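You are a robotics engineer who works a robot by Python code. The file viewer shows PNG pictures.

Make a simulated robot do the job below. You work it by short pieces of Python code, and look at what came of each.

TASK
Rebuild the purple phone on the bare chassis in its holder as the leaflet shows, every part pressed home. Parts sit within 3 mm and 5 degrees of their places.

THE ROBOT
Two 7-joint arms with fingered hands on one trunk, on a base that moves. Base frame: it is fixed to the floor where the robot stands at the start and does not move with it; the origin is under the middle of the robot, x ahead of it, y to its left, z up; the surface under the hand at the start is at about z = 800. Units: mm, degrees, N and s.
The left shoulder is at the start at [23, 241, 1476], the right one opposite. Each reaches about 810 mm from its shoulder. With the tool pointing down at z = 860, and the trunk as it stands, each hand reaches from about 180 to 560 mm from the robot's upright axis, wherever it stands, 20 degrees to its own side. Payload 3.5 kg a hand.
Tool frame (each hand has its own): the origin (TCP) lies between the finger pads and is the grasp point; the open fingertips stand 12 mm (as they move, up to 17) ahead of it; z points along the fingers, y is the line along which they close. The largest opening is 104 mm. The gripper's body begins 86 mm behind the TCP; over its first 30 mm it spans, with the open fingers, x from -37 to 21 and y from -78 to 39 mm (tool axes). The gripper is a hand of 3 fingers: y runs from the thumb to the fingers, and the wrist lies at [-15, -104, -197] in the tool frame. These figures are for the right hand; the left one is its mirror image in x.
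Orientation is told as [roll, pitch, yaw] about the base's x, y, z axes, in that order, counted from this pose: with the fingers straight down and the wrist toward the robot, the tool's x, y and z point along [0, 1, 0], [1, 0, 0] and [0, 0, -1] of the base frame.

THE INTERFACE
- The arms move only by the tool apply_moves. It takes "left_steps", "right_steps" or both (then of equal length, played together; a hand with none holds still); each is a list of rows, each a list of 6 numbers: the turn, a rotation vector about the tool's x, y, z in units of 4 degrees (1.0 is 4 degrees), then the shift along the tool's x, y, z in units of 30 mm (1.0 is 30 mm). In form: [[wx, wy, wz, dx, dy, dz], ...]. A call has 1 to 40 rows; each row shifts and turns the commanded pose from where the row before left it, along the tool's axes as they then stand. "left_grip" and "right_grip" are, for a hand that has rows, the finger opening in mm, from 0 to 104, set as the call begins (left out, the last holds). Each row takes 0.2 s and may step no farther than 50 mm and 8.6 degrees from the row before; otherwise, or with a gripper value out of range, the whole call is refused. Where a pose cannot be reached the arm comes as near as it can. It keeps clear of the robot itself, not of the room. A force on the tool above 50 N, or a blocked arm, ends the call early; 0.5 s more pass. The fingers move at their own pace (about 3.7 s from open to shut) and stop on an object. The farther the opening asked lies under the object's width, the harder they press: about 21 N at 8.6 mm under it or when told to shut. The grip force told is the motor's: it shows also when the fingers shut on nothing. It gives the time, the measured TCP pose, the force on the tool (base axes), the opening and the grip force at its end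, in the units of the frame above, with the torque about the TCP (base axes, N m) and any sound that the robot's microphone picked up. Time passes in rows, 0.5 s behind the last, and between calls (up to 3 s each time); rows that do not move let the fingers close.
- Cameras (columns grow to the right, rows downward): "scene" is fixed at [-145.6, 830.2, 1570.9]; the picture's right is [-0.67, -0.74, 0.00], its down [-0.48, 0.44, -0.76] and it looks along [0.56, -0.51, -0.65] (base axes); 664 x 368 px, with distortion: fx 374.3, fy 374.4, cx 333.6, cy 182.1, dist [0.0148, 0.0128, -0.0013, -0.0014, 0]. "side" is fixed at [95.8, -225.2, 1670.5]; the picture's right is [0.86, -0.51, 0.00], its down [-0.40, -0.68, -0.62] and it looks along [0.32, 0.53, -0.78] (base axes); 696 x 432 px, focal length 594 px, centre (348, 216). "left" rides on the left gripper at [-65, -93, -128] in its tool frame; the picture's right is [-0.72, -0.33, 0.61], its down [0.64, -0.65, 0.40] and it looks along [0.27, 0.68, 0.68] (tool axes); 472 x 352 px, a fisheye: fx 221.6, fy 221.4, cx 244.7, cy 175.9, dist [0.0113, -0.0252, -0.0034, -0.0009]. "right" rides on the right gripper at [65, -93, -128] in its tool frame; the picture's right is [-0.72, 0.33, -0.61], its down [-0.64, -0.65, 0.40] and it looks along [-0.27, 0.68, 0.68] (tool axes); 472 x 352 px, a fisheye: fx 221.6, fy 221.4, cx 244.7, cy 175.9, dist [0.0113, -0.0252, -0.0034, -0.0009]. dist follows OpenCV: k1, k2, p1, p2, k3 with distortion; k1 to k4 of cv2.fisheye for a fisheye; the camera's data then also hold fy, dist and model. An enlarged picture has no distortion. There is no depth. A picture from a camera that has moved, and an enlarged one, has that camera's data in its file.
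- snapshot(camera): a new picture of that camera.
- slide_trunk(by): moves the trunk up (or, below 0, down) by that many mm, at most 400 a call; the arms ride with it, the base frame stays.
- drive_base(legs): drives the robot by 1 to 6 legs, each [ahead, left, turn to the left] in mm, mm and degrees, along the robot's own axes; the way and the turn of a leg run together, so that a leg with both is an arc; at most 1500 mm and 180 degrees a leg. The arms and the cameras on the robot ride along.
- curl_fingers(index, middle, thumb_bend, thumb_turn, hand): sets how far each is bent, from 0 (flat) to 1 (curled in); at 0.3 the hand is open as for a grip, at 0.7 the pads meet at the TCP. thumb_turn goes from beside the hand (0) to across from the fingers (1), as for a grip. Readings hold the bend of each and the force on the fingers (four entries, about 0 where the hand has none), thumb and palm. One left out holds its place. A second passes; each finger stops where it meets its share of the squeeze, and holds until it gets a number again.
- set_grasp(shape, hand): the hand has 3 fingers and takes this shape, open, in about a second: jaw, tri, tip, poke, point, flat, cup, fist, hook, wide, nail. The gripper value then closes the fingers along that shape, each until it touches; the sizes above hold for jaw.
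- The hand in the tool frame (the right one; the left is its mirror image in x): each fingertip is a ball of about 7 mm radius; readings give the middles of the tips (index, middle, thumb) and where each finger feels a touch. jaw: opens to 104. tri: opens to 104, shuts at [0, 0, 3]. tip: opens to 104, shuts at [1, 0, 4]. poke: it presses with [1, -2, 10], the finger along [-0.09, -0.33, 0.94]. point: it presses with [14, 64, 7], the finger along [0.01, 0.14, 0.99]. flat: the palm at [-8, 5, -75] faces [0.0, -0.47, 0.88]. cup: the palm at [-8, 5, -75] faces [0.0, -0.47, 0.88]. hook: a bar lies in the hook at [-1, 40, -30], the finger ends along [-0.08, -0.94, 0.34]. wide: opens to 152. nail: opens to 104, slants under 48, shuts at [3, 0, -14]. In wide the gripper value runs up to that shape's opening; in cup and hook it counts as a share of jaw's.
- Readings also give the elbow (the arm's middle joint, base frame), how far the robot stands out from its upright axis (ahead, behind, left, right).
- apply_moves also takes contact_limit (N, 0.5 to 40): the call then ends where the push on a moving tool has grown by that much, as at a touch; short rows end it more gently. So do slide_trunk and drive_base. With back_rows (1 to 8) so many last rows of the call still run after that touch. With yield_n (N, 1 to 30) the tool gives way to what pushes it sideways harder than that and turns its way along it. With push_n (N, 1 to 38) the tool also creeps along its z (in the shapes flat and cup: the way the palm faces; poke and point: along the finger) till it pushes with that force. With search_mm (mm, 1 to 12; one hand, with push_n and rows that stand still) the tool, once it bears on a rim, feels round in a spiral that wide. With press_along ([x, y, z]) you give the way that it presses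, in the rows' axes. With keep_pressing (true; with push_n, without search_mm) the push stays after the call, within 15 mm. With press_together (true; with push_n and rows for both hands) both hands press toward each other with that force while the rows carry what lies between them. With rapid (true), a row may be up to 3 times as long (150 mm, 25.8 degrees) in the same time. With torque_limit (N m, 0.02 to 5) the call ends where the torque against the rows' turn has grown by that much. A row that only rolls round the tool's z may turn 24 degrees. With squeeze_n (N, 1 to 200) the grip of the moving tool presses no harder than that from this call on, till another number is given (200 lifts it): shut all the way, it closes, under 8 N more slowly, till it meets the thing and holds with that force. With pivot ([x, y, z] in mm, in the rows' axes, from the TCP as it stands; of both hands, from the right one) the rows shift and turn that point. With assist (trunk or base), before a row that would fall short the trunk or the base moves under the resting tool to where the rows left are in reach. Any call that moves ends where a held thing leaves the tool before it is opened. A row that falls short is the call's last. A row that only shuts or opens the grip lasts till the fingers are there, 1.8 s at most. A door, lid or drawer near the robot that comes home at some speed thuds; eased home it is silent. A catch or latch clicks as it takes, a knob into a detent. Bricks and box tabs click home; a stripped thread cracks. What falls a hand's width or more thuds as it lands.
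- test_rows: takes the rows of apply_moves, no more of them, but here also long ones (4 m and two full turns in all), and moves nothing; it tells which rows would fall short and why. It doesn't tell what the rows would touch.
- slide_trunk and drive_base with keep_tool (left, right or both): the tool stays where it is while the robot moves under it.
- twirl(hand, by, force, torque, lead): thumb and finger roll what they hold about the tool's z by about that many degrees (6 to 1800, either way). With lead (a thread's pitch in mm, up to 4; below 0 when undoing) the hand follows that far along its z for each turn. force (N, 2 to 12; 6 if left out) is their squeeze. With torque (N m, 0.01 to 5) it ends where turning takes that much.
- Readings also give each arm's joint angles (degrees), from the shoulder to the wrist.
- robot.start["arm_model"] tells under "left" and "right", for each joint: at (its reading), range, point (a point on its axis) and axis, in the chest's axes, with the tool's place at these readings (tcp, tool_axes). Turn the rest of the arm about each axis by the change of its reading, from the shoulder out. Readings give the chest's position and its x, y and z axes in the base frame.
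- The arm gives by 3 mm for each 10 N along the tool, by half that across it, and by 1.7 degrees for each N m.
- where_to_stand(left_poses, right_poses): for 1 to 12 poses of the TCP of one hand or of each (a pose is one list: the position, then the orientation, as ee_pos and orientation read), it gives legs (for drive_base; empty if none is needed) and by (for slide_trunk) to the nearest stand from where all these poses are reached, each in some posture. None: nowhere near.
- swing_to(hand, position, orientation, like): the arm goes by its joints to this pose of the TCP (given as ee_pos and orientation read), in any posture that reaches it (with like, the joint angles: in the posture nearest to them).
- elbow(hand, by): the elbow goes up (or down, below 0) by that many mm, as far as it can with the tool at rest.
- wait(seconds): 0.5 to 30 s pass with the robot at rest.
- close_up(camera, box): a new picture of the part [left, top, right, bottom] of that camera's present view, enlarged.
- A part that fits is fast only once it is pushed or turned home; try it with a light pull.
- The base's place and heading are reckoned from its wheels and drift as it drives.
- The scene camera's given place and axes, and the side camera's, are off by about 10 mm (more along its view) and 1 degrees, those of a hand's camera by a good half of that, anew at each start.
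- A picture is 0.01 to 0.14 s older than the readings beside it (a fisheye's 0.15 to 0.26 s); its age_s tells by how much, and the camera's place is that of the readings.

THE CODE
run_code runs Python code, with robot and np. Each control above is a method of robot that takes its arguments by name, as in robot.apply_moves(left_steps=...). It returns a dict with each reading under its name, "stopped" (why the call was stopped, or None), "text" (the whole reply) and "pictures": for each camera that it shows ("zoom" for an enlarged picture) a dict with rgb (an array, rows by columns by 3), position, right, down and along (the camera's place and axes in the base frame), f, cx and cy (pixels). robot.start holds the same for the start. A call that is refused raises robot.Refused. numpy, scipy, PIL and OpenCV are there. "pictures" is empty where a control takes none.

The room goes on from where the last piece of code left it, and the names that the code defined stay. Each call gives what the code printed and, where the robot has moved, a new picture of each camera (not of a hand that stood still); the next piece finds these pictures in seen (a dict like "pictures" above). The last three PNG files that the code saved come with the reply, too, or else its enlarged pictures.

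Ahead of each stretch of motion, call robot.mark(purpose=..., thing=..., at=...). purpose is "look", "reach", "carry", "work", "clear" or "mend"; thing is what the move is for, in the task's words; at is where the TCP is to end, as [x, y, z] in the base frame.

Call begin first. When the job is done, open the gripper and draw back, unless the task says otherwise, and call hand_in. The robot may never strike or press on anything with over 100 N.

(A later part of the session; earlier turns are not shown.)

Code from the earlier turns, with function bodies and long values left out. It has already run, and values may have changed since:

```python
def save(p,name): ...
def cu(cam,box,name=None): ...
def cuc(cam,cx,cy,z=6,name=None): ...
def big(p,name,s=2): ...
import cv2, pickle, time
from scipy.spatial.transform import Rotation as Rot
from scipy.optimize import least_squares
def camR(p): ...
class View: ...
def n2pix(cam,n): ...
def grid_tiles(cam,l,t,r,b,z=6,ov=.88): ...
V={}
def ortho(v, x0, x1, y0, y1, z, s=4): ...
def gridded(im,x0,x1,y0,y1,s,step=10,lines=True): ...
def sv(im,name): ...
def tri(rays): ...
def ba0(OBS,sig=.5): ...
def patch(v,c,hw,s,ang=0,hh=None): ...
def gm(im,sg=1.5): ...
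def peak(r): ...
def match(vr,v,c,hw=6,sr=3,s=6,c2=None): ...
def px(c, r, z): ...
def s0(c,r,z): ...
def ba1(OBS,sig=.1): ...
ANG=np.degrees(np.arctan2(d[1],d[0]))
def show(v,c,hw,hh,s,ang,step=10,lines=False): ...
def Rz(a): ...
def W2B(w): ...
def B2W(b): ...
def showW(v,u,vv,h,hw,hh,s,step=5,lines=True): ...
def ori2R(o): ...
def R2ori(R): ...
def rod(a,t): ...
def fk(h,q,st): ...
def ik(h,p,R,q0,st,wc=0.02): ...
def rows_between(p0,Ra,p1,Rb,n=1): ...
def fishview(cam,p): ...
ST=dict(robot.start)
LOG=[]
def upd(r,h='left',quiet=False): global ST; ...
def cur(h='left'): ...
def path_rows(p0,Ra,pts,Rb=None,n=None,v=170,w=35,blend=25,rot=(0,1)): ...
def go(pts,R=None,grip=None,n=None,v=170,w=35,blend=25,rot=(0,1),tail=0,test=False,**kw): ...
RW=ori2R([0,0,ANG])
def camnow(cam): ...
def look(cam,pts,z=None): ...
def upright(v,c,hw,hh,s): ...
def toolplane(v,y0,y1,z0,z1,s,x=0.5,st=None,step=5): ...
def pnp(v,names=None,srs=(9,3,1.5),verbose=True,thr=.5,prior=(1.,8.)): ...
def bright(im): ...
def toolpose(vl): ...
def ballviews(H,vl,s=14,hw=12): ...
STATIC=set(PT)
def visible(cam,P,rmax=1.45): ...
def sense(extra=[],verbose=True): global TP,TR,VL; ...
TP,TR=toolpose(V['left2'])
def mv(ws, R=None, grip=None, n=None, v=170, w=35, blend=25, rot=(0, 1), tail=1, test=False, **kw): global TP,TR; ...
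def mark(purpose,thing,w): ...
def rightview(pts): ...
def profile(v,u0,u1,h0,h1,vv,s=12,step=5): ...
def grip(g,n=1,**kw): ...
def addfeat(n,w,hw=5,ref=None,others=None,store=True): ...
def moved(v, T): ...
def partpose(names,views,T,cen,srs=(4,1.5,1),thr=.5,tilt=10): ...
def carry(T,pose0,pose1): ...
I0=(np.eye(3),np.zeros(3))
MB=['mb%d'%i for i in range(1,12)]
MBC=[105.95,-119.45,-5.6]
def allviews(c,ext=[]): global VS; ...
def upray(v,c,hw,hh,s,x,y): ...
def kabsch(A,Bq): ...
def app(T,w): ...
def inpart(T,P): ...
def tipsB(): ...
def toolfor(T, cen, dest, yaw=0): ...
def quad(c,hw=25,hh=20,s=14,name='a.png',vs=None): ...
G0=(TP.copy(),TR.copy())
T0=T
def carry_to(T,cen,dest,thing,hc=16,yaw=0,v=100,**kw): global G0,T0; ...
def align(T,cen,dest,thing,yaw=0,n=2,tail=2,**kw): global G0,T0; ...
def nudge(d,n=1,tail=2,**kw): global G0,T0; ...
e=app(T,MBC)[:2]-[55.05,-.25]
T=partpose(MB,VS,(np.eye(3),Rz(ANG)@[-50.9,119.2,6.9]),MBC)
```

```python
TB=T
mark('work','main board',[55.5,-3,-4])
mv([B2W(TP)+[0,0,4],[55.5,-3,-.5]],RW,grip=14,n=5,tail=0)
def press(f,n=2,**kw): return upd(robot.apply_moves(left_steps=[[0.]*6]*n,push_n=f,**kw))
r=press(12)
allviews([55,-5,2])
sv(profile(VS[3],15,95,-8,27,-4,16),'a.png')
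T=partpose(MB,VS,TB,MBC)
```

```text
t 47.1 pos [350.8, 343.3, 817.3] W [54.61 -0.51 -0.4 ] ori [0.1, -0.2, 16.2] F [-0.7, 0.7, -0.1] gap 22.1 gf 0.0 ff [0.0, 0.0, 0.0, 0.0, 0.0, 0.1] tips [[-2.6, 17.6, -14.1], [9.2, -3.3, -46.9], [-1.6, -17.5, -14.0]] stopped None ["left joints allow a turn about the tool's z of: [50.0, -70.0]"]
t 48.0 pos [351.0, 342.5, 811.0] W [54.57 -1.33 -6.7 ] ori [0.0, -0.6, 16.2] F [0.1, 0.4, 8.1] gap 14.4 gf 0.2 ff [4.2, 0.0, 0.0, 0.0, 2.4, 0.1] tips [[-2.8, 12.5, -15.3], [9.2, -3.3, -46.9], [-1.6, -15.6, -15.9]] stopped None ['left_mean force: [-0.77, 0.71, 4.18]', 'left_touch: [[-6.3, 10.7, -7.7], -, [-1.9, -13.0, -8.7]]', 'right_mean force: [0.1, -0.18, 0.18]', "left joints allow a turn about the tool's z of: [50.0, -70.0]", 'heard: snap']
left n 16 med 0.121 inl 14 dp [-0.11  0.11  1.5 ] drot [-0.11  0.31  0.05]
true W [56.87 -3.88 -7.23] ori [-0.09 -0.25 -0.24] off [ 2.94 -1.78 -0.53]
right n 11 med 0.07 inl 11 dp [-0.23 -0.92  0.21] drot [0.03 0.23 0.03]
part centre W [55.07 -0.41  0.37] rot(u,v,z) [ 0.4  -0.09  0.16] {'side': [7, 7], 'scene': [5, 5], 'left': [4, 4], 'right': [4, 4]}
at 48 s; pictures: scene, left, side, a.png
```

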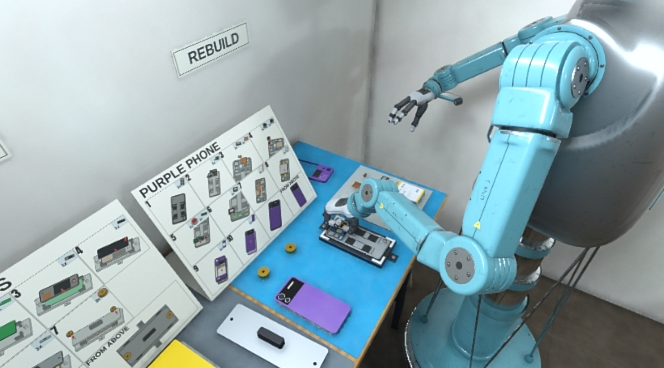

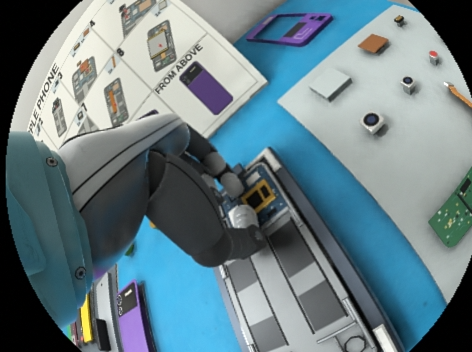

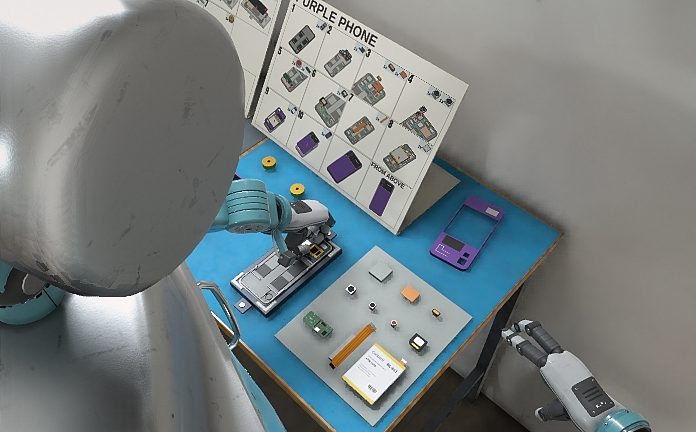

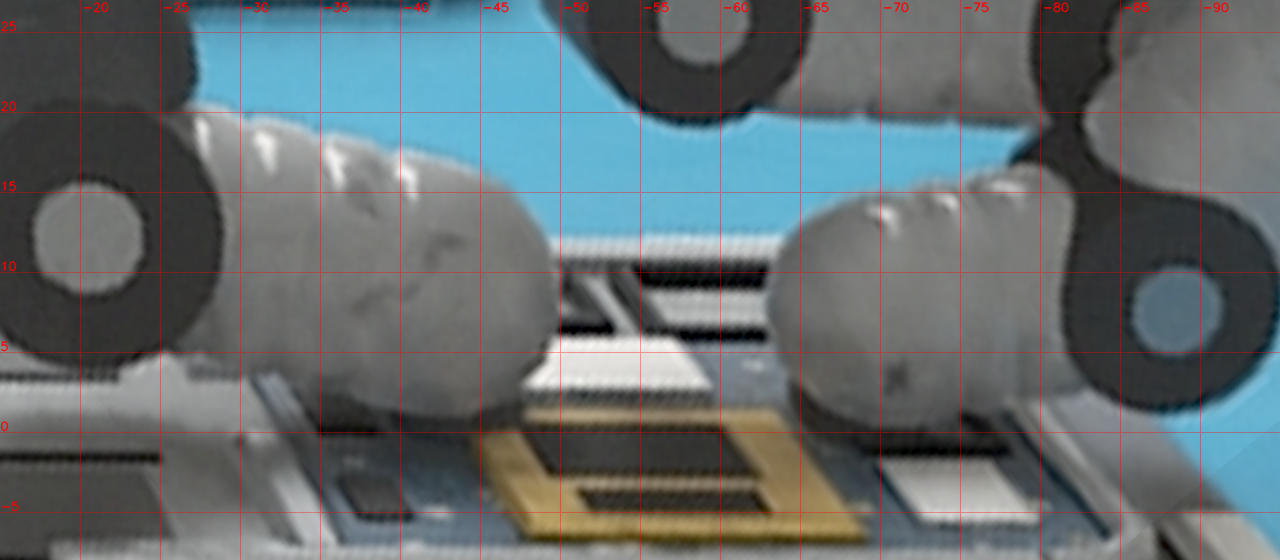

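```python
CUC=[104.95,-192.3,-6.14]
def reach(w,thing,grip,R=None,hc=10,v=130,**kw):
    a=B2W(TP); mark('reach',thing,w)
    return mv([[a[0],a[1],max(hc,a[2]+2)],[w[0],w[1],max(hc,w[2]+2)],w],RW if R is None else R,grip=grip,v=v,blend=10,rot=(.1,.9),tail=2,**kw)
reach([104.3,-190.3,-7],'copper shield',27)
allviews([105,-192,-3])
print(B2W(tipsB()))
sv(profile(VS[3],60,150,-15,20,-192.3,16),'a.png')
vv=[look(c,[W2B([55,0,0])]) for c in ('side','scene')]
TMB=partpose(MB,vv,T,MBC)
sv(showW(vv[0],55,0,1.5,42,30,14,5,True),'b.png')
```

```text
t 51.0 pos [447.8, 176.9, 807.2] W [  99.95 -187.7   -10.5 ] ori [0.2, 0.0, 16.7] F [0.1, 0.5, -0.1] gap 29.2 gf 0.1 ff [0.0, 0.0, 0.0, 0.0, 0.1, 0.0] tips [[-1.9, 20.9, -13.6], [9.4, -3.2, -46.2], [-2.3, -21.1, -15.4]] stopped None ['left_mean force: [-0.05, -0.28, -0.42]', 'right_mean force: [-0.64, 0.63, -0.02]', "left joints allow a turn about the tool's z of: [140.0, -40.0]"]
left n 10 med 0.069 inl 9 dp [-1.57 -1.83  2.06] drot [-0.07  0.07  0.14]
true W [ 101.58 -190.43  -11.39] ori [-0.    0.14  0.25] off [ 2.34 -2.15 -0.89]
right n 11 med 0.047 inl 11 dp [-0.73 -0.27 -0.3 ] drot [0.06 0.09 0.02]
[[ 122.52 -192.24    2.16]
 [  98.45 -181.04   34.82]
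 [  80.52 -192.82    4.06]]
part centre W [55.69 -0.36  0.34] rot(u,v,z) [ 0.09 -0.18  0.01] {'side': [1, 1], 'scene': [11, 11], 'left': [0, 0], 'right': [0, 0]}
at 51 s; pictures: scene, left, side, a.png, b.png
```

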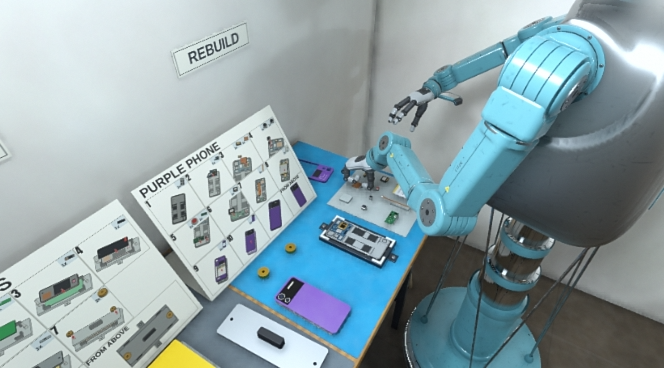

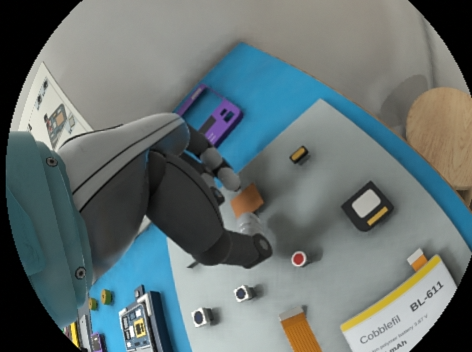

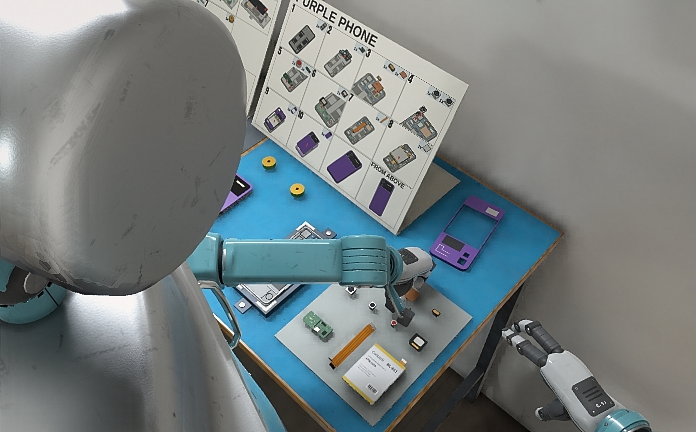

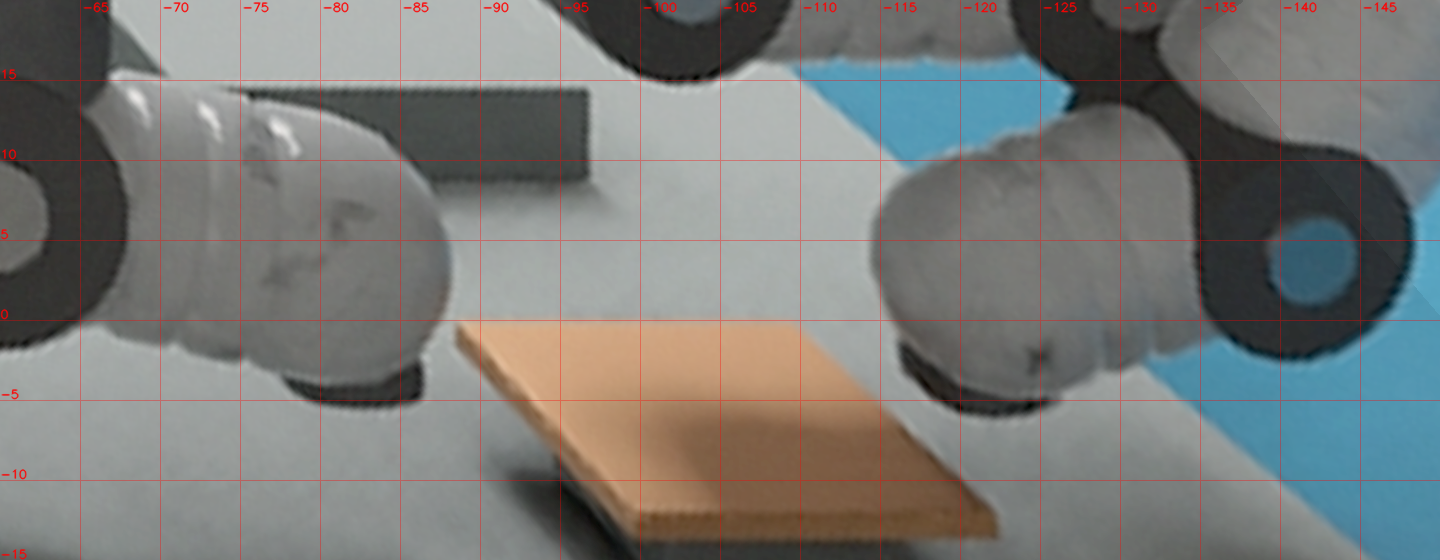

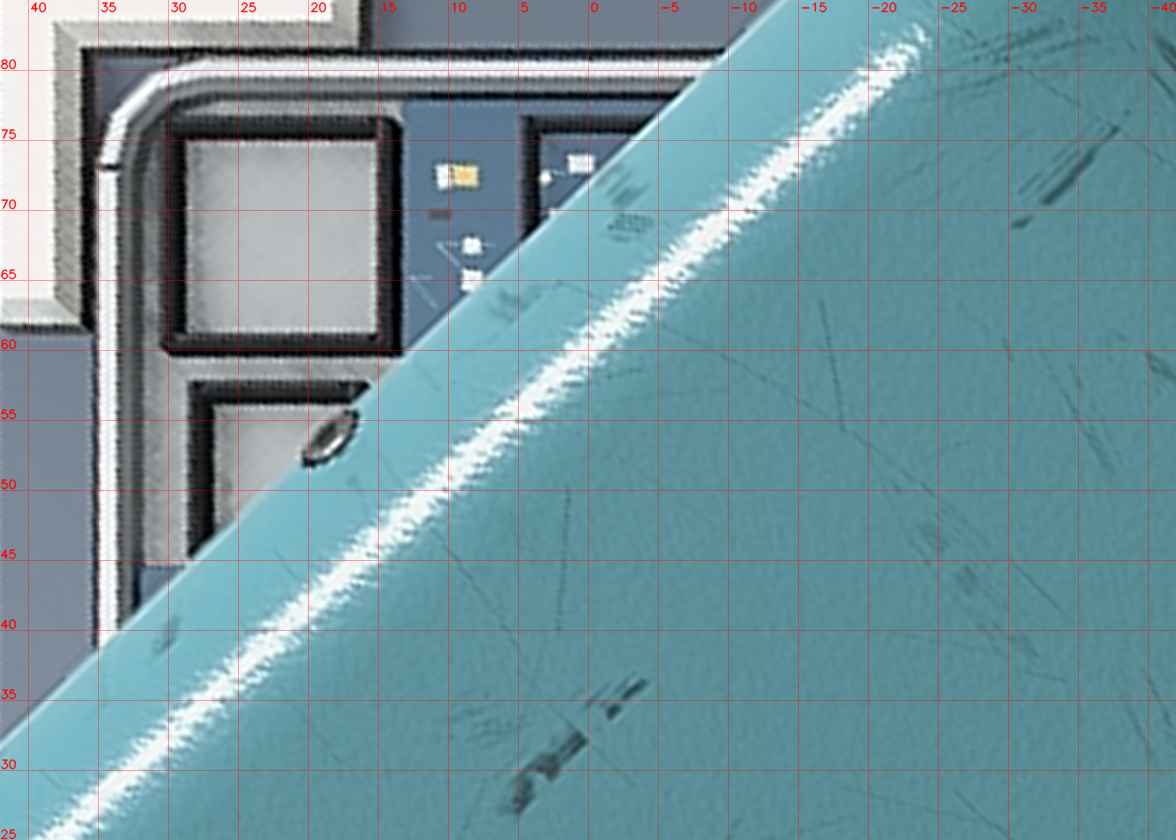

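```python
TMB=(np.eye(3),Rz(ANG)@[55.15-105.95,-.38+119.45,.36+5.6])
w=B2W(TP); g=w+[3.65,0,-7.3]
mark('reach','copper shield',g)
r=mv([w+[3.65,0,0],g],n=4,blend=2.5,tail=2)
sense()
def free(): return max(ST['left_finger forces'])<.4
if free() and np.abs(B2W(TP)-g).max()<1.1:
    r=grip(0,4,squeeze_n=5)
STATIC.discard('cu')
allviews([105,-192,-3])
print(B2W(tipsB()))
sv(profile(VS[3],60,150,-15,20,-192.3,16),'a.png')
sv(upright(VL,W2B(CUC),25,20,20),'b.png')
```

```text
t 52.2 pos [451.7, 178.7, 799.5] W [ 104.2  -187.09  -18.2 ] ori [0.1, 0.0, 16.6] F [-0.3, 0.7, 0.1] gap 29.2 gf 0.1 ff [0.1, 0.0, 0.1, 0.0, 0.0, 0.1] tips [[-1.9, 20.9, -13.6], [9.4, -3.2, -46.2], [-2.3, -21.1, -15.4]] stopped None ['left_mean force: [-0.07, -0.22, -0.09]', 'right_mean force: [0.19, -0.53, 0.16]', "left joints allow a turn about the tool's z of: [130.0, -40.0]"]
left n 10 med 0.067 inl 10 dp [-1.22 -0.13  1.73] drot [0.01 0.16 0.06]
true W [ 105.17 -189.92  -17.88] ori [0.07 0.16 0.22] off [ 1.74 -2.43  0.32]
t 53.9 pos [451.5, 178.6, 802.5] W [ 103.98 -187.13  -15.2 ] ori [0.1, 0.0, 16.6] F [-0.7, 0.3, 3.9] gap 15.7 gf 4.8 ff [7.8, 0.0, 0.0, 0.1, 8.5, 0.1] tips [[-3.2, 14.1, -13.1], [9.9, -2.6, -55.7], [-2.7, -17.0, -14.5]] stopped None ['left_mean force: [-0.66, 0.11, 2.24]', 'left_touch: [[-2.0, 9.8, -8.7], -, [-2.9, -12.0, -8.6]]', 'right_mean force: [-0.16, -0.12, 0.27]', "left joints allow a turn about the tool's z of: [130.0, -40.0]"]
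left n 10 med 0.072 inl 10 dp [-1.28 -0.83  1.62] drot [-0.08  0.01  0.03]
true W [ 105.23 -189.86  -16.37] ori [0.05 0.08 0.21] off [ 1.98 -2.26 -1.17]
right n 11 med 0.039 inl 11 dp [-1.04 -0.39 -0.23] drot [0.06 0.07 0.02]
[[ 119.36 -193.02   -3.29]
 [ 102.67 -180.02   39.34]
 [  88.26 -192.64   -1.85]]
at 54 s; pictures: scene, left, side, a.png, b.png
```

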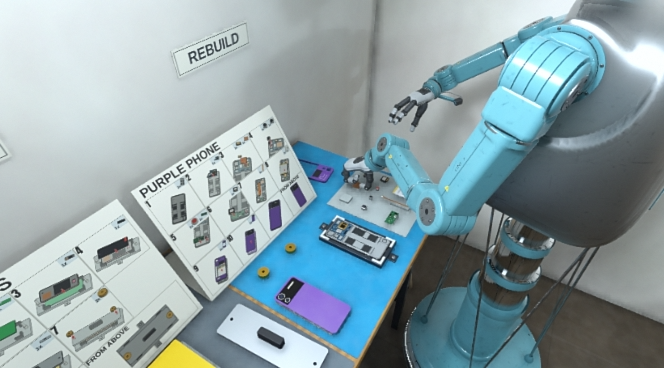

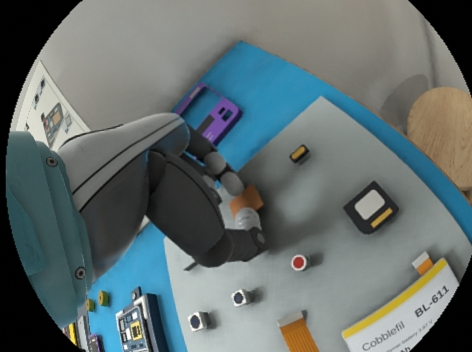

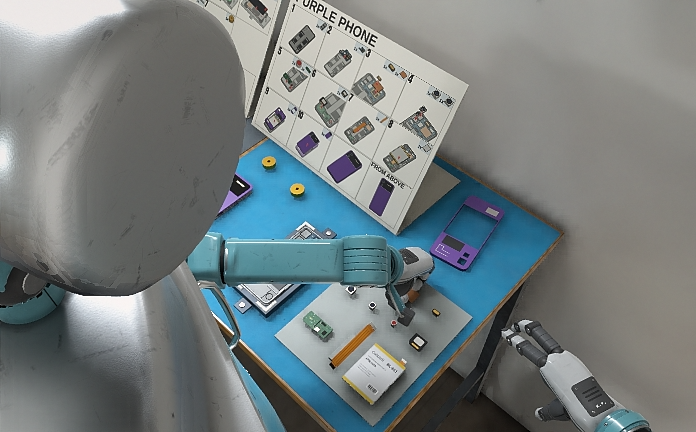

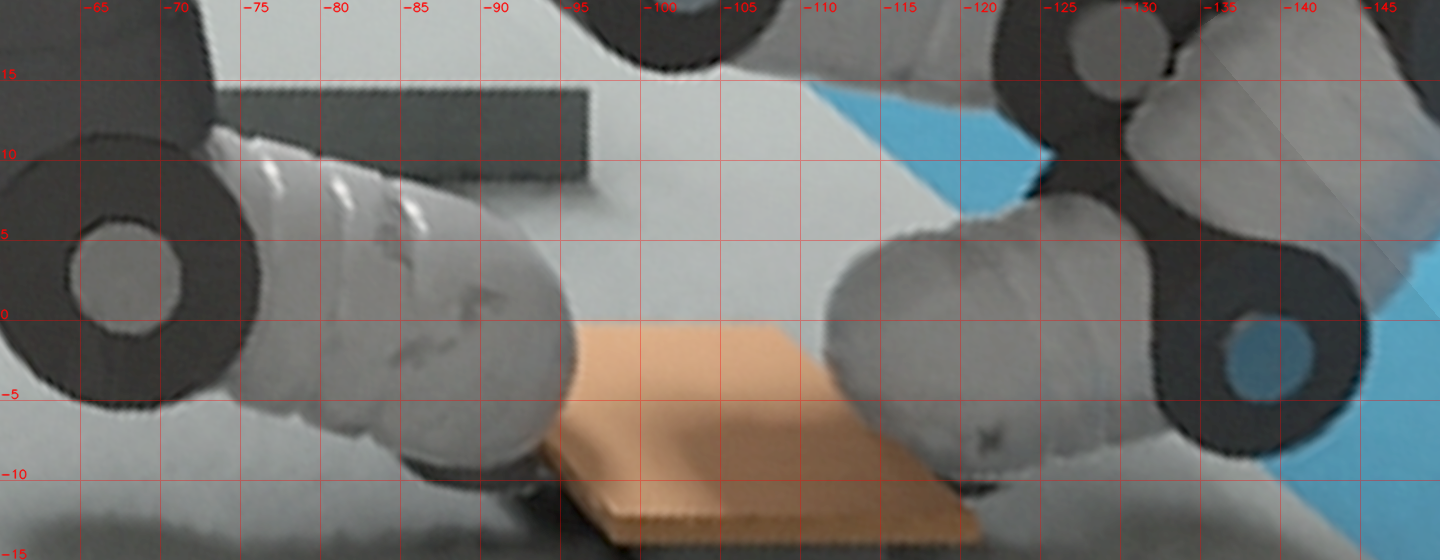

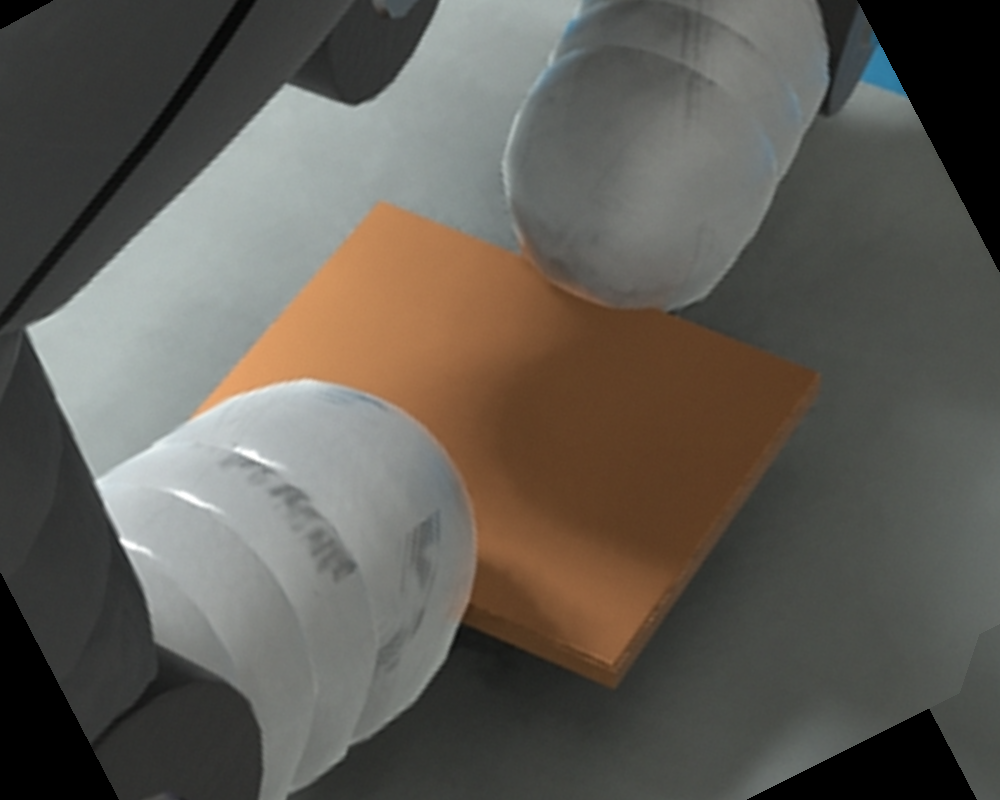

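```python
def boxmodel(c,du,dv,th,r=0.8,step=1.2):
    M=[]  # (point, normal, kind) kind: 1 top silhouette, -1 bottom silhouette, 0 always
    for ax,(a,b) in enumerate([(du,dv),(dv,du)]):
        for sg in (1,-1):
            for t in np.linspace(-b/2+r,b/2-r,max(3,int((b-2*r)/step))):
                p=np.array([sg*a/2,t,0]) if ax==0 else np.array([t,sg*a/2,0]); n=np.zeros(3); n[ax]=sg
                M+=[(np.array(c)+p,n,1),(np.array(c)+p-[0,0,th],n,-1)]
    return M
def rectmodel(c,du,dv,r=.5,step=1.): return [(p,n,0) for p,n,k in boxmodel(c,du,dv,0,r,step) if k==1]
def circmodel(c,r,n=24): return [(np.array(c)+r*np.array([np.cos(a),np.sin(a),0]),np.array([np.cos(a),np.sin(a),0]),0) for a in np.arange(n)*2*np.pi/n]
def hidden(pc,P):
    out=np.zeros(len(P),bool); d=pc-P; d/=np.linalg.norm(d,axis=1)[:,None]
    for i,sg in ((0,1),(2,-1)):
        t=np.array(ST['left_fingertips'][i])
        ax=np.array([0,sg*.95,-.3]) if ST['left_shape']=='nail' and ST['left_finger_gap']<55 else np.array([0,sg*.3,-.95])
        for s_ in (0,5,10,15,20):
            c=TP+TR@(t+ax*s_); k=((c-P)*d).sum(1); out|=(np.linalg.norm(np.cross(c-P,d),axis=1)<8.3)&(k>-3)
    return out
def edgepose(M,views,T,cen,srs=(1.6,.9,.5,.4),tilt=6,fix=None,mask=True,draw=None,size=(22,17,16)):
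    cb=W2B(cen); X=W2B(np.array([m[0] for m in M])); N=np.array([m[1] for m in M])@Rz(ANG).T; K=np.array([m[2] for m in M]); Tn=np.cross([0,0,1],N)
    def vis(v,T):
        P=X@T[0].T+T[1]; pc,_=v.pose(); f=((pc-P)*(N@T[0].T)).sum(1)
        k=(K==0)|((K==1)&(f<0))|((K==-1)&(f>0))
        return (k&~hidden(pc,P) if mask else k),P,pc
    for sr in srs:
        ob=[]
        for vi,v in enumerate(views):
            k,P,pc=vis(v,T)
            if k.sum()<2: continue
            P=P[k]; d=P-pc; d/=np.linalg.norm(d,axis=1)[:,None]; m=np.cross(d,Tn[k]@T[0].T); m/=np.linalg.norm(m,axis=1)[:,None]
            ss=np.arange(-sr-.3,sr+.31,.05); im=v.sample(P[:,None]+ss[None,:,None]*m[:,None]).astype(np.float32)
            good=im.sum(-1).min(1)>0
            im=cv2.GaussianBlur(np.sqrt(im+8),(9,1),1.6); g=np.linalg.norm(np.gradient(im,axis=1),axis=-1)
            gw=g*np.exp(-.5*(ss/(sr*1.2))**2); j=gw[:,6:-6].argmax(1)+6; gj=g[np.arange(len(j)),j]
            good&=(j>6)&(j<len(ss)-7)&(gj>.06)
            for i in np.where(good)[0]: ob.append((X[k][i],m[i],m[i]@P[i]+ss[j[i]],{'left':.07,'side':.1,'right':.12,'scene':.15}[v.cam],vi))
        A=np.array([o[0] for o in ob]); Mn=np.array([o[1] for o in ob]); D=np.array([o[2] for o in ob]); Sg=np.array([o[3] for o in ob]); c0=T[0]@cb+T[1]
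        def mk(x):
            R=Rot.from_rotvec(np.radians(x[:3])).as_matrix()@T[0]; return R,c0+x[3:]-R@cb
        def res(x):
            R,t=mk(x); return np.r_[(((A@R.T+t)*Mn).sum(1)-D)/(Sg*(1+sr)),x[:2]/tilt,x[2]/8,x[3:]/5]
        s=least_squares(res,np.zeros(6),loss='soft_l1'); s=least_squares(res,s.x,loss='cauchy'); T=mk(s.x)
    e=np.abs(s.fun[:-6]); vi=np.array([o[4] for o in ob])
    eul=Rot.from_matrix(Rz(ANG).T@T[0]@Rz(ANG)).as_euler('xyz',degrees=True)
    print('part centre W',B2W(T[0]@cb+T[1]),'rot(u,v,z)',eul,{v.cam:(int((e[vi==i]<1.2).sum()),int(vis(v,T)[0].sum())) for i,v in enumerate(views)})
    if draw:
        ims=[]; c=T[0]@cb+T[1]; hw,hh,sc=size
        for v in views:
            im=upright(v,c,hw,hh,sc); im=bright(im) if v.cam=='right' else im
            k,P,pc=vis(v,T); d=c-pc; L=np.linalg.norm(d); d/=L; r=np.cross(d,[0,0,1]); r/=np.linalg.norm(r); dn=np.cross(d,r)
            for q in P[k]-pc:
                q=q*L/(q@d); cv2.circle(im,(int((q@r+hw)*sc),int((q@dn+hh)*sc)),2,(0,255,0),-1)
            ims.append(im)
        while len(ims)<4: ims.append(np.zeros_like(ims[0]))
        sv(np.vstack([np.hstack(ims[:2]),np.hstack(ims[2:4])]),draw)
    return T
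V0=[V['left2'],V['side0'],V['scene0'],V['right2']]
CUM=boxmodel([104.95,-192.3,-6.2],22,26,1.5)
_=edgepose(CUM,V0,I0,CUC,mask=False)
T=edgepose(CUM,VS,(np.eye(3),Rz(ANG)@[-1.2,0,0]),CUC)
mark('carry','copper shield',B2W(TP)+[0,0,5])
r=nudge([0,0,6.5],n=2,tail=3)
allviews([105,-192,-1])
T=edgepose(CUM,VS,carry(T0,G0,(TP,TR)),CUC,draw='a.png')
print(inpart(T,tipsB()))
```

```text
part centre W [ 104.85 -192.17   -5.93] rot(u,v,z) [0.26 0.23 0.08] {'left': (71, 74), 'side': (68, 74), 'scene': (73, 74), 'right': (74, 74)}
part centre W [ 103.53 -192.5    -6.03] rot(u,v,z) [-0.1  -0.04 -0.06] {'left': (47, 50), 'side': (27, 51), 'scene': (39, 46), 'right': (43, 44)}
t 55.0 pos [451.6, 180.0, 806.1] W [ 104.48 -185.82  -11.6 ] ori [0.1, 0.0, 16.6] F [0.3, 0.3, 0.4] gap 15.7 gf 4.9 ff [7.1, 0.0, 0.0, 0.0, 7.7, 0.1] tips [[-2.5, 13.7, -13.5], [8.7, -2.6, -55.7], [-2.7, -17.0, -14.5]] stopped None ['left_mean force: [0.11, -0.05, -0.02]', 'left_touch: [[-1.1, 11.0, -8.5], -, [-3.7, -12.3, -9.2]]', 'right_mean force: [0.14, 0.14, 0.45]', "left joints allow a turn about the tool's z of: [140.0, -40.0]"]
left n 10 med 0.078 inl 10 dp [-1.51 -1.24  1.56] drot [0.02 0.16 0.06]
true W [ 105.65 -189.63  -11.35] ori [0.09 0.17 0.21] off [ 2.22 -3.31  0.25]
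right n 11 med 0.046 inl 11 dp [-0.53 -0.35 -0.29] drot [0.06 0.09 0.02]
part centre W [ 104.1  -192.03   -1.16] rot(u,v,z) [ 0.76 -0.9   0.6 ] {'left': (47, 49), 'side': (27, 51), 'scene': (40, 44), 'right': (41, 43)}
[[ 120.3  -192.49   -3.11]
 [ 104.87 -180.68   39.25]
 [  89.63 -192.47   -1.54]]
at 55 s; pictures: scene, left, side, a.png
```

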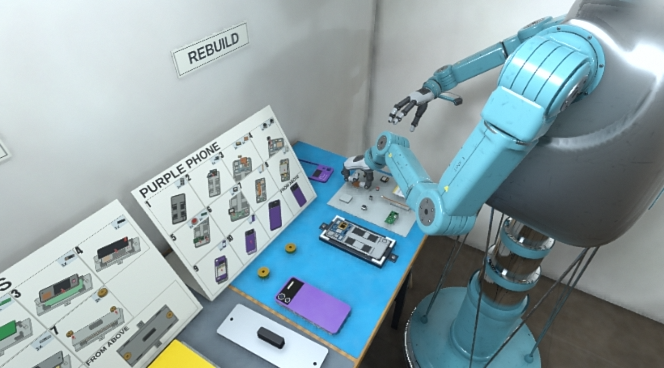

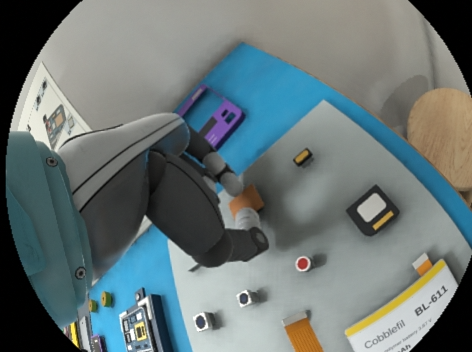

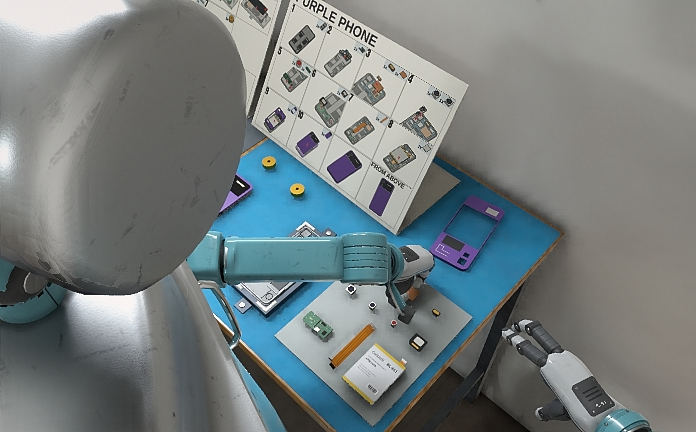

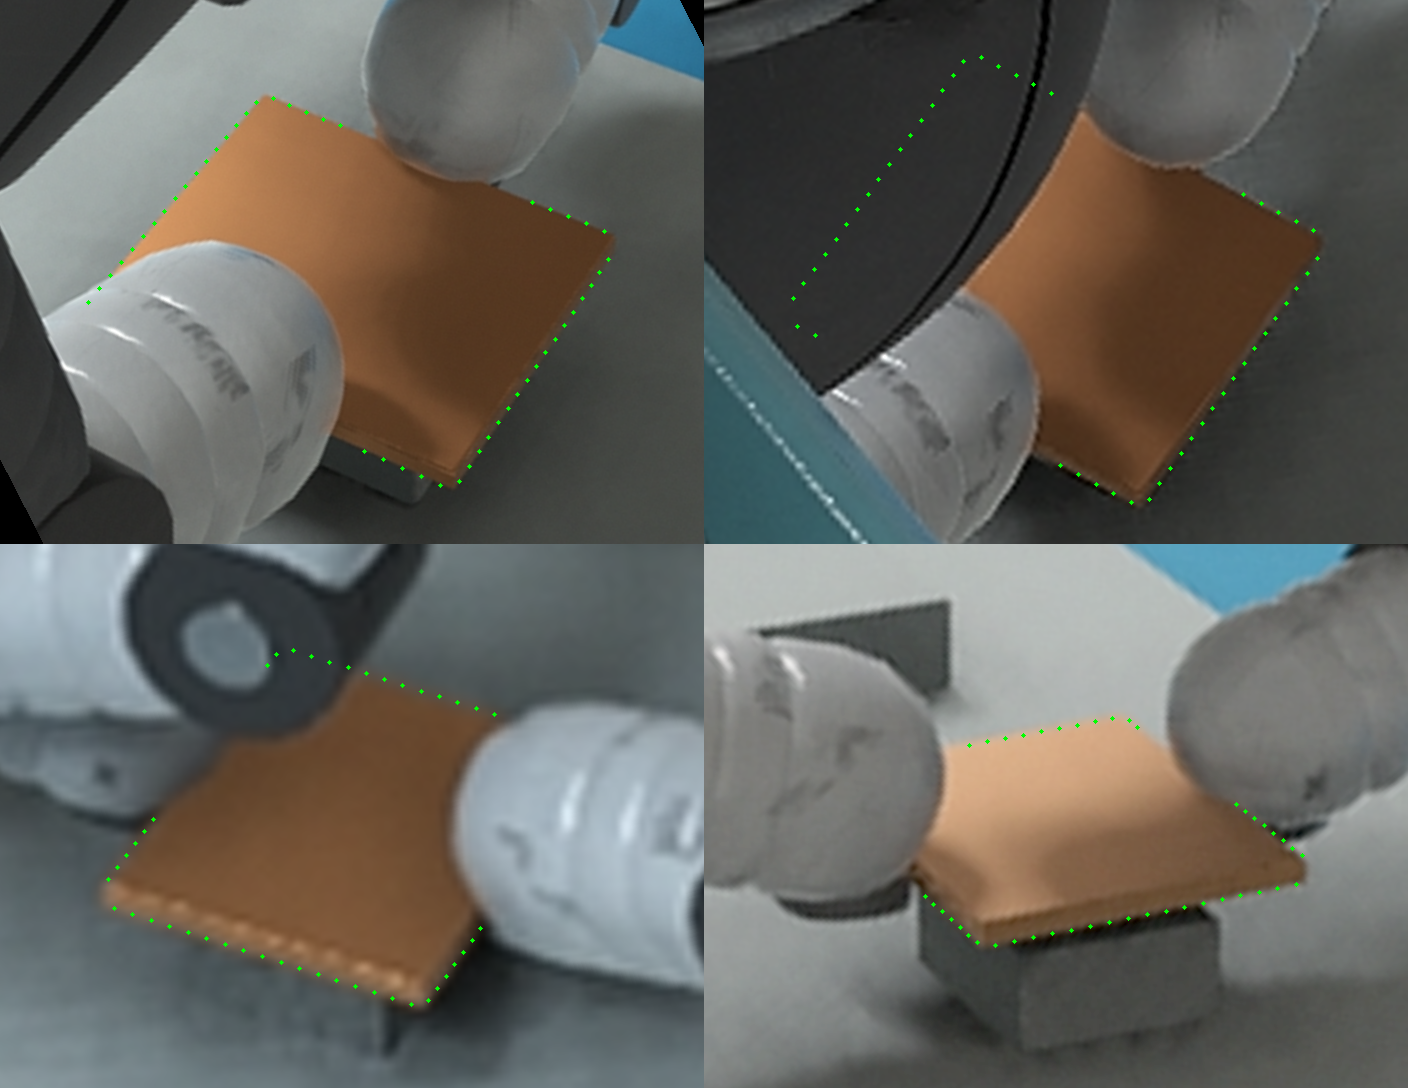

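```python
GC=[104.0,-136.45,-4.3]
Tg=edgepose(boxmodel(GC,20.2,24.2,.9),V0,I0,GC,mask=False,tilt=.1); GC=app(Tg,GC)
EC=[122.6,-122.4,-4.5]
Te=edgepose(boxmodel(EC,9.2,15.8,1.1),V0,I0,EC,mask=False,tilt=.1); EC=app(Te,EC)
seat=app(TMB,GC); print(seat,app(TMB,EC))
BIAS=np.array([2.4,-.4,-.6])
r=carry_to(T,CUC,np.array([seat[0],seat[1],7.5])-BIAS,'copper shield',hc=16)
allviews([53,-17,6],[[55,5,1]])
T=edgepose(CUM,VS,carry(T0,G0,(TP,TR)),CUC,draw='a.png')
TMB=partpose(MB,VS,TMB,MBC,tilt=.1); seat=app(TMB,GC); print(seat)
```

```text
part centre W [ 103.98 -136.62   -4.42] rot(u,v,z) [-0.9   1.38 -0.12] {'left': (45, 66), 'side': (61, 66), 'scene': (60, 66), 'right': (40, 66)}
part centre W [ 122.34 -122.67   -4.3 ] rot(u,v,z) [0.46 1.45 0.28] {'left': (32, 34), 'side': (29, 34), 'scene': (29, 34), 'right': (34, 34)}
[ 53.18 -17.55   1.54] [71.54 -3.6   1.66]
t 58.5 pos [350.0, 331.4, 816.2] W [ 50.43 -11.68  -1.5 ] ori [-0.6, 1.1, 15.9] F [-0.1, 0.3, -0.3] gap 15.7 gf 5.0 ff [7.3, 0.1, 0.0, 0.0, 7.9, 0.0] tips [[-2.5, 13.7, -13.5], [8.7, -2.6, -55.7], [-2.7, -17.0, -14.5]] stopped None ['left_mean force: [-0.07, 0.09, -0.47]', 'left_touch: [[-1.2, 9.8, -9.3], -, [-4.3, -11.9, -8.8]]', 'right_mean force: [0.11, 0.16, -0.5]', "left joints allow a turn about the tool's z of: [50.0, -210.0]"]
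left n 19 med 0.149 inl 12 dp [ 0.35 -0.62  1.86] drot [-0.01  0.12  0.08]
true W [ 52.4  -14.9   -2.69] ori [-0.72  1.13 -0.52] off [ 2.8  -2.53 -1.19]
right n 11 med 0.08 inl 10 dp [-0.07 -2.48  0.25] drot [0.05 0.2  0.04]
part centre W [ 51.36 -17.86   7.89] rot(u,v,z) [4.03 4.09 2.01] {'left': (35, 50), 'side': (48, 49), 'scene': (29, 44), 'right': (31, 42)}
part centre W [55.65 -0.23  0.4 ] rot(u,v,z) [ 0.06  0.02 -0.06] {'side': [3, 3], 'scene': [6, 6], 'left': [3, 3], 'right': [0, 0]}
[ 53.65 -17.39   1.56]
at 59 s; pictures: scene, left, side, a.png
```

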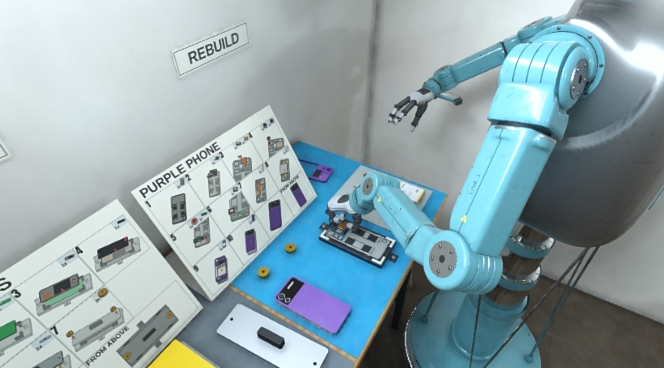

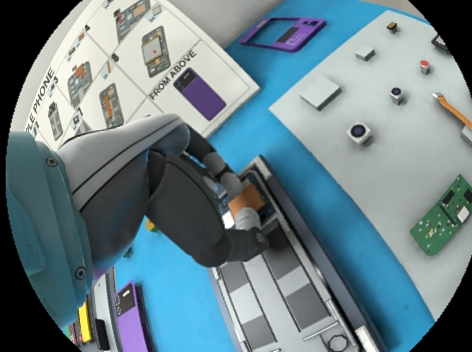

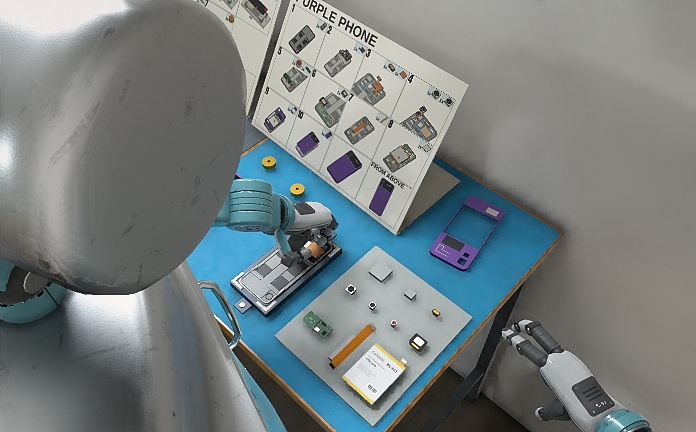

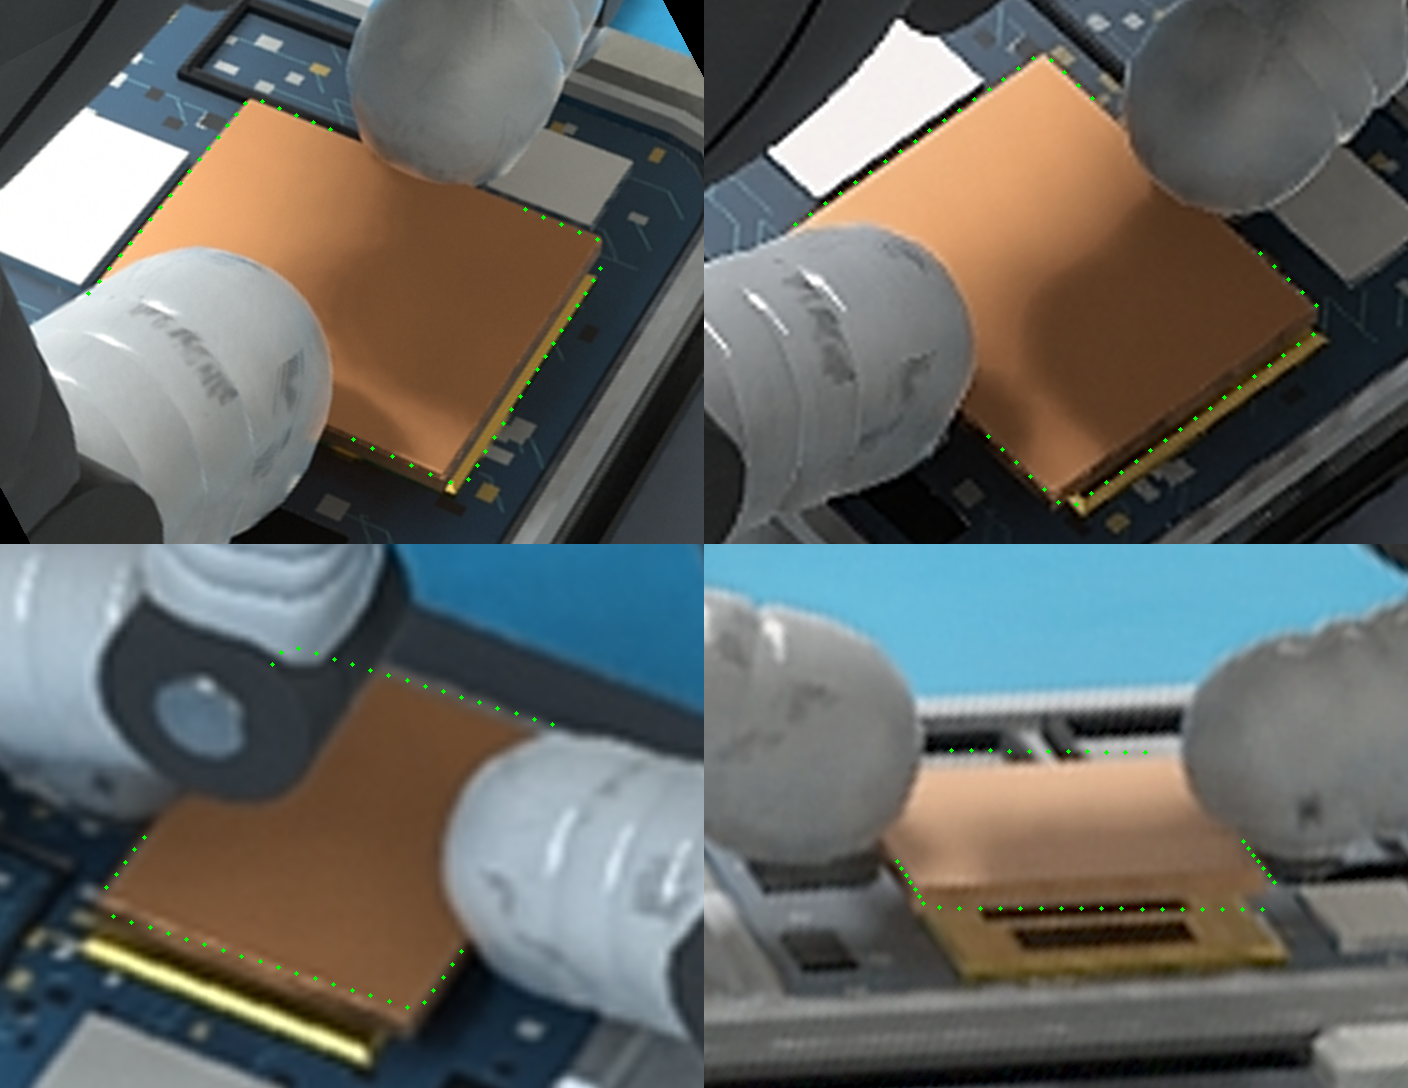

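```python
for i,(a,b) in enumerate([(84,40),(84,-41),(-85,40),(-85,-41),(85,-19),(-85,-19),(63,-42),(-63,-42),(85,18),(-85,18),(63,41),(-63,41)]):
    o=addfeat('h%d'%i,[a,b,0],5); print(o,end=' ')
    if o and o[1]>=3: STATIC.add('h%d'%i)
CH=['c%d'%i for i in range(1,9)]+['oct','sq1','sq2']
for n in CH: STATIC.discard(n)
for i,(a,b) in enumerate([(23,9),(23,-10),(23,-29),(23,29),(-46,9),(-46,-10),(-46,-29),(-46,29)]):
    o=addfeat('d%d'%i,[a,b,0],3.5); print(o,end=' '); CH.append('d%d'%i)
TC=I0
def chassis(views=None):
    global TC
    TC=partpose(CH,views or VS,TC,[0,0,0],srs=(2,1),tilt=.01); return TC
allviews([53,-17,6],[[55,5,1],[0,0,0],[-45,-15,0]])
chassis()
TMB=partpose(MB,VS,TMB,MBC,tilt=.01); seat=app(TMB,GC); print(seat, inpart(TC,W2B(app(TMB,MBC))))
Tp=carry(T0,G0,(TP,TR)); print('pred',app(Tp,CUC))
T=edgepose(CUM,VS,Tp,CUC,srs=(.5,.35,.3),tilt=2,draw='a.png')
```

```text
(array([84.65, 40.78, -1.29]), 6) (array([ 84.71, -40.29,  -1.41]), 6) (array([-84.62,  40.73,  -1.22]), 2) (array([-84.55, -40.26,  -1.45]), 4) (array([ 85.78, -18.19,  -1.53]), 6) (array([-84.52, -18.17,  -1.57]), 3) (array([ 63.63, -41.34,  -1.31]), 4) (array([-62.46, -41.18,  -1.61]), 2) (array([85.7 , 18.8 , -1.39]), 5) (array([-84.64,  18.68,  -1.18]), 2) (array([63.73, 41.92, -1.52]), 3) h11 no match
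None (array([23.03,  9.04, -0.07]), 5) (array([ 23., -10.,  -0.]), 5) (array([ 23.04, -28.95,  -0.1 ]), 4) (array([23.02, 29.03, -0.06]), 5) (array([-46.  ,   8.99,   0.01]), 3) (array([-45.99,  -9.99,  -0.02]), 4) (array([-45.92, -28.88,  -0.23]), 4) (array([-46.,  29.,   0.]), 3) left n 13 med 0.051 inl 13 dp [ 0.47 -0.72  1.76] drot [0.01 0.11 0.1 ]
true W [ 52.5  -14.96  -2.75] ori [-0.7   1.11 -0.51] off [ 2.92 -2.55 -1.25]
right n 9 med 0.266 inl 5 dp [-0.11 -1.04  0.18] drot [0.   0.12 0.05]
part centre W [ 0.47 -0.26 -0.15] rot(u,v,z) [ 0. -0. -0.] {'side': [13, 13], 'scene': [18, 18], 'left': [3, 4], 'right': [12, 12]}
part centre W [55.7  -0.29  0.36] rot(u,v,z) [ 0.06  0.02 -0.06] {'side': [3, 3], 'scene': [6, 6], 'left': [3, 3], 'right': [1, 1]}
[ 53.7  -17.45   1.52] [55.22 -0.03  0.51]
pred [ 51.09 -17.2    7.49]
part centre W [ 51.33 -17.21   7.25] rot(u,v,z) [0.98 0.26 0.  ] {'left': (43, 49), 'side': (45, 49), 'scene': (36, 45), 'right': (37, 43)}
at 59 s; pictures: a.png
```

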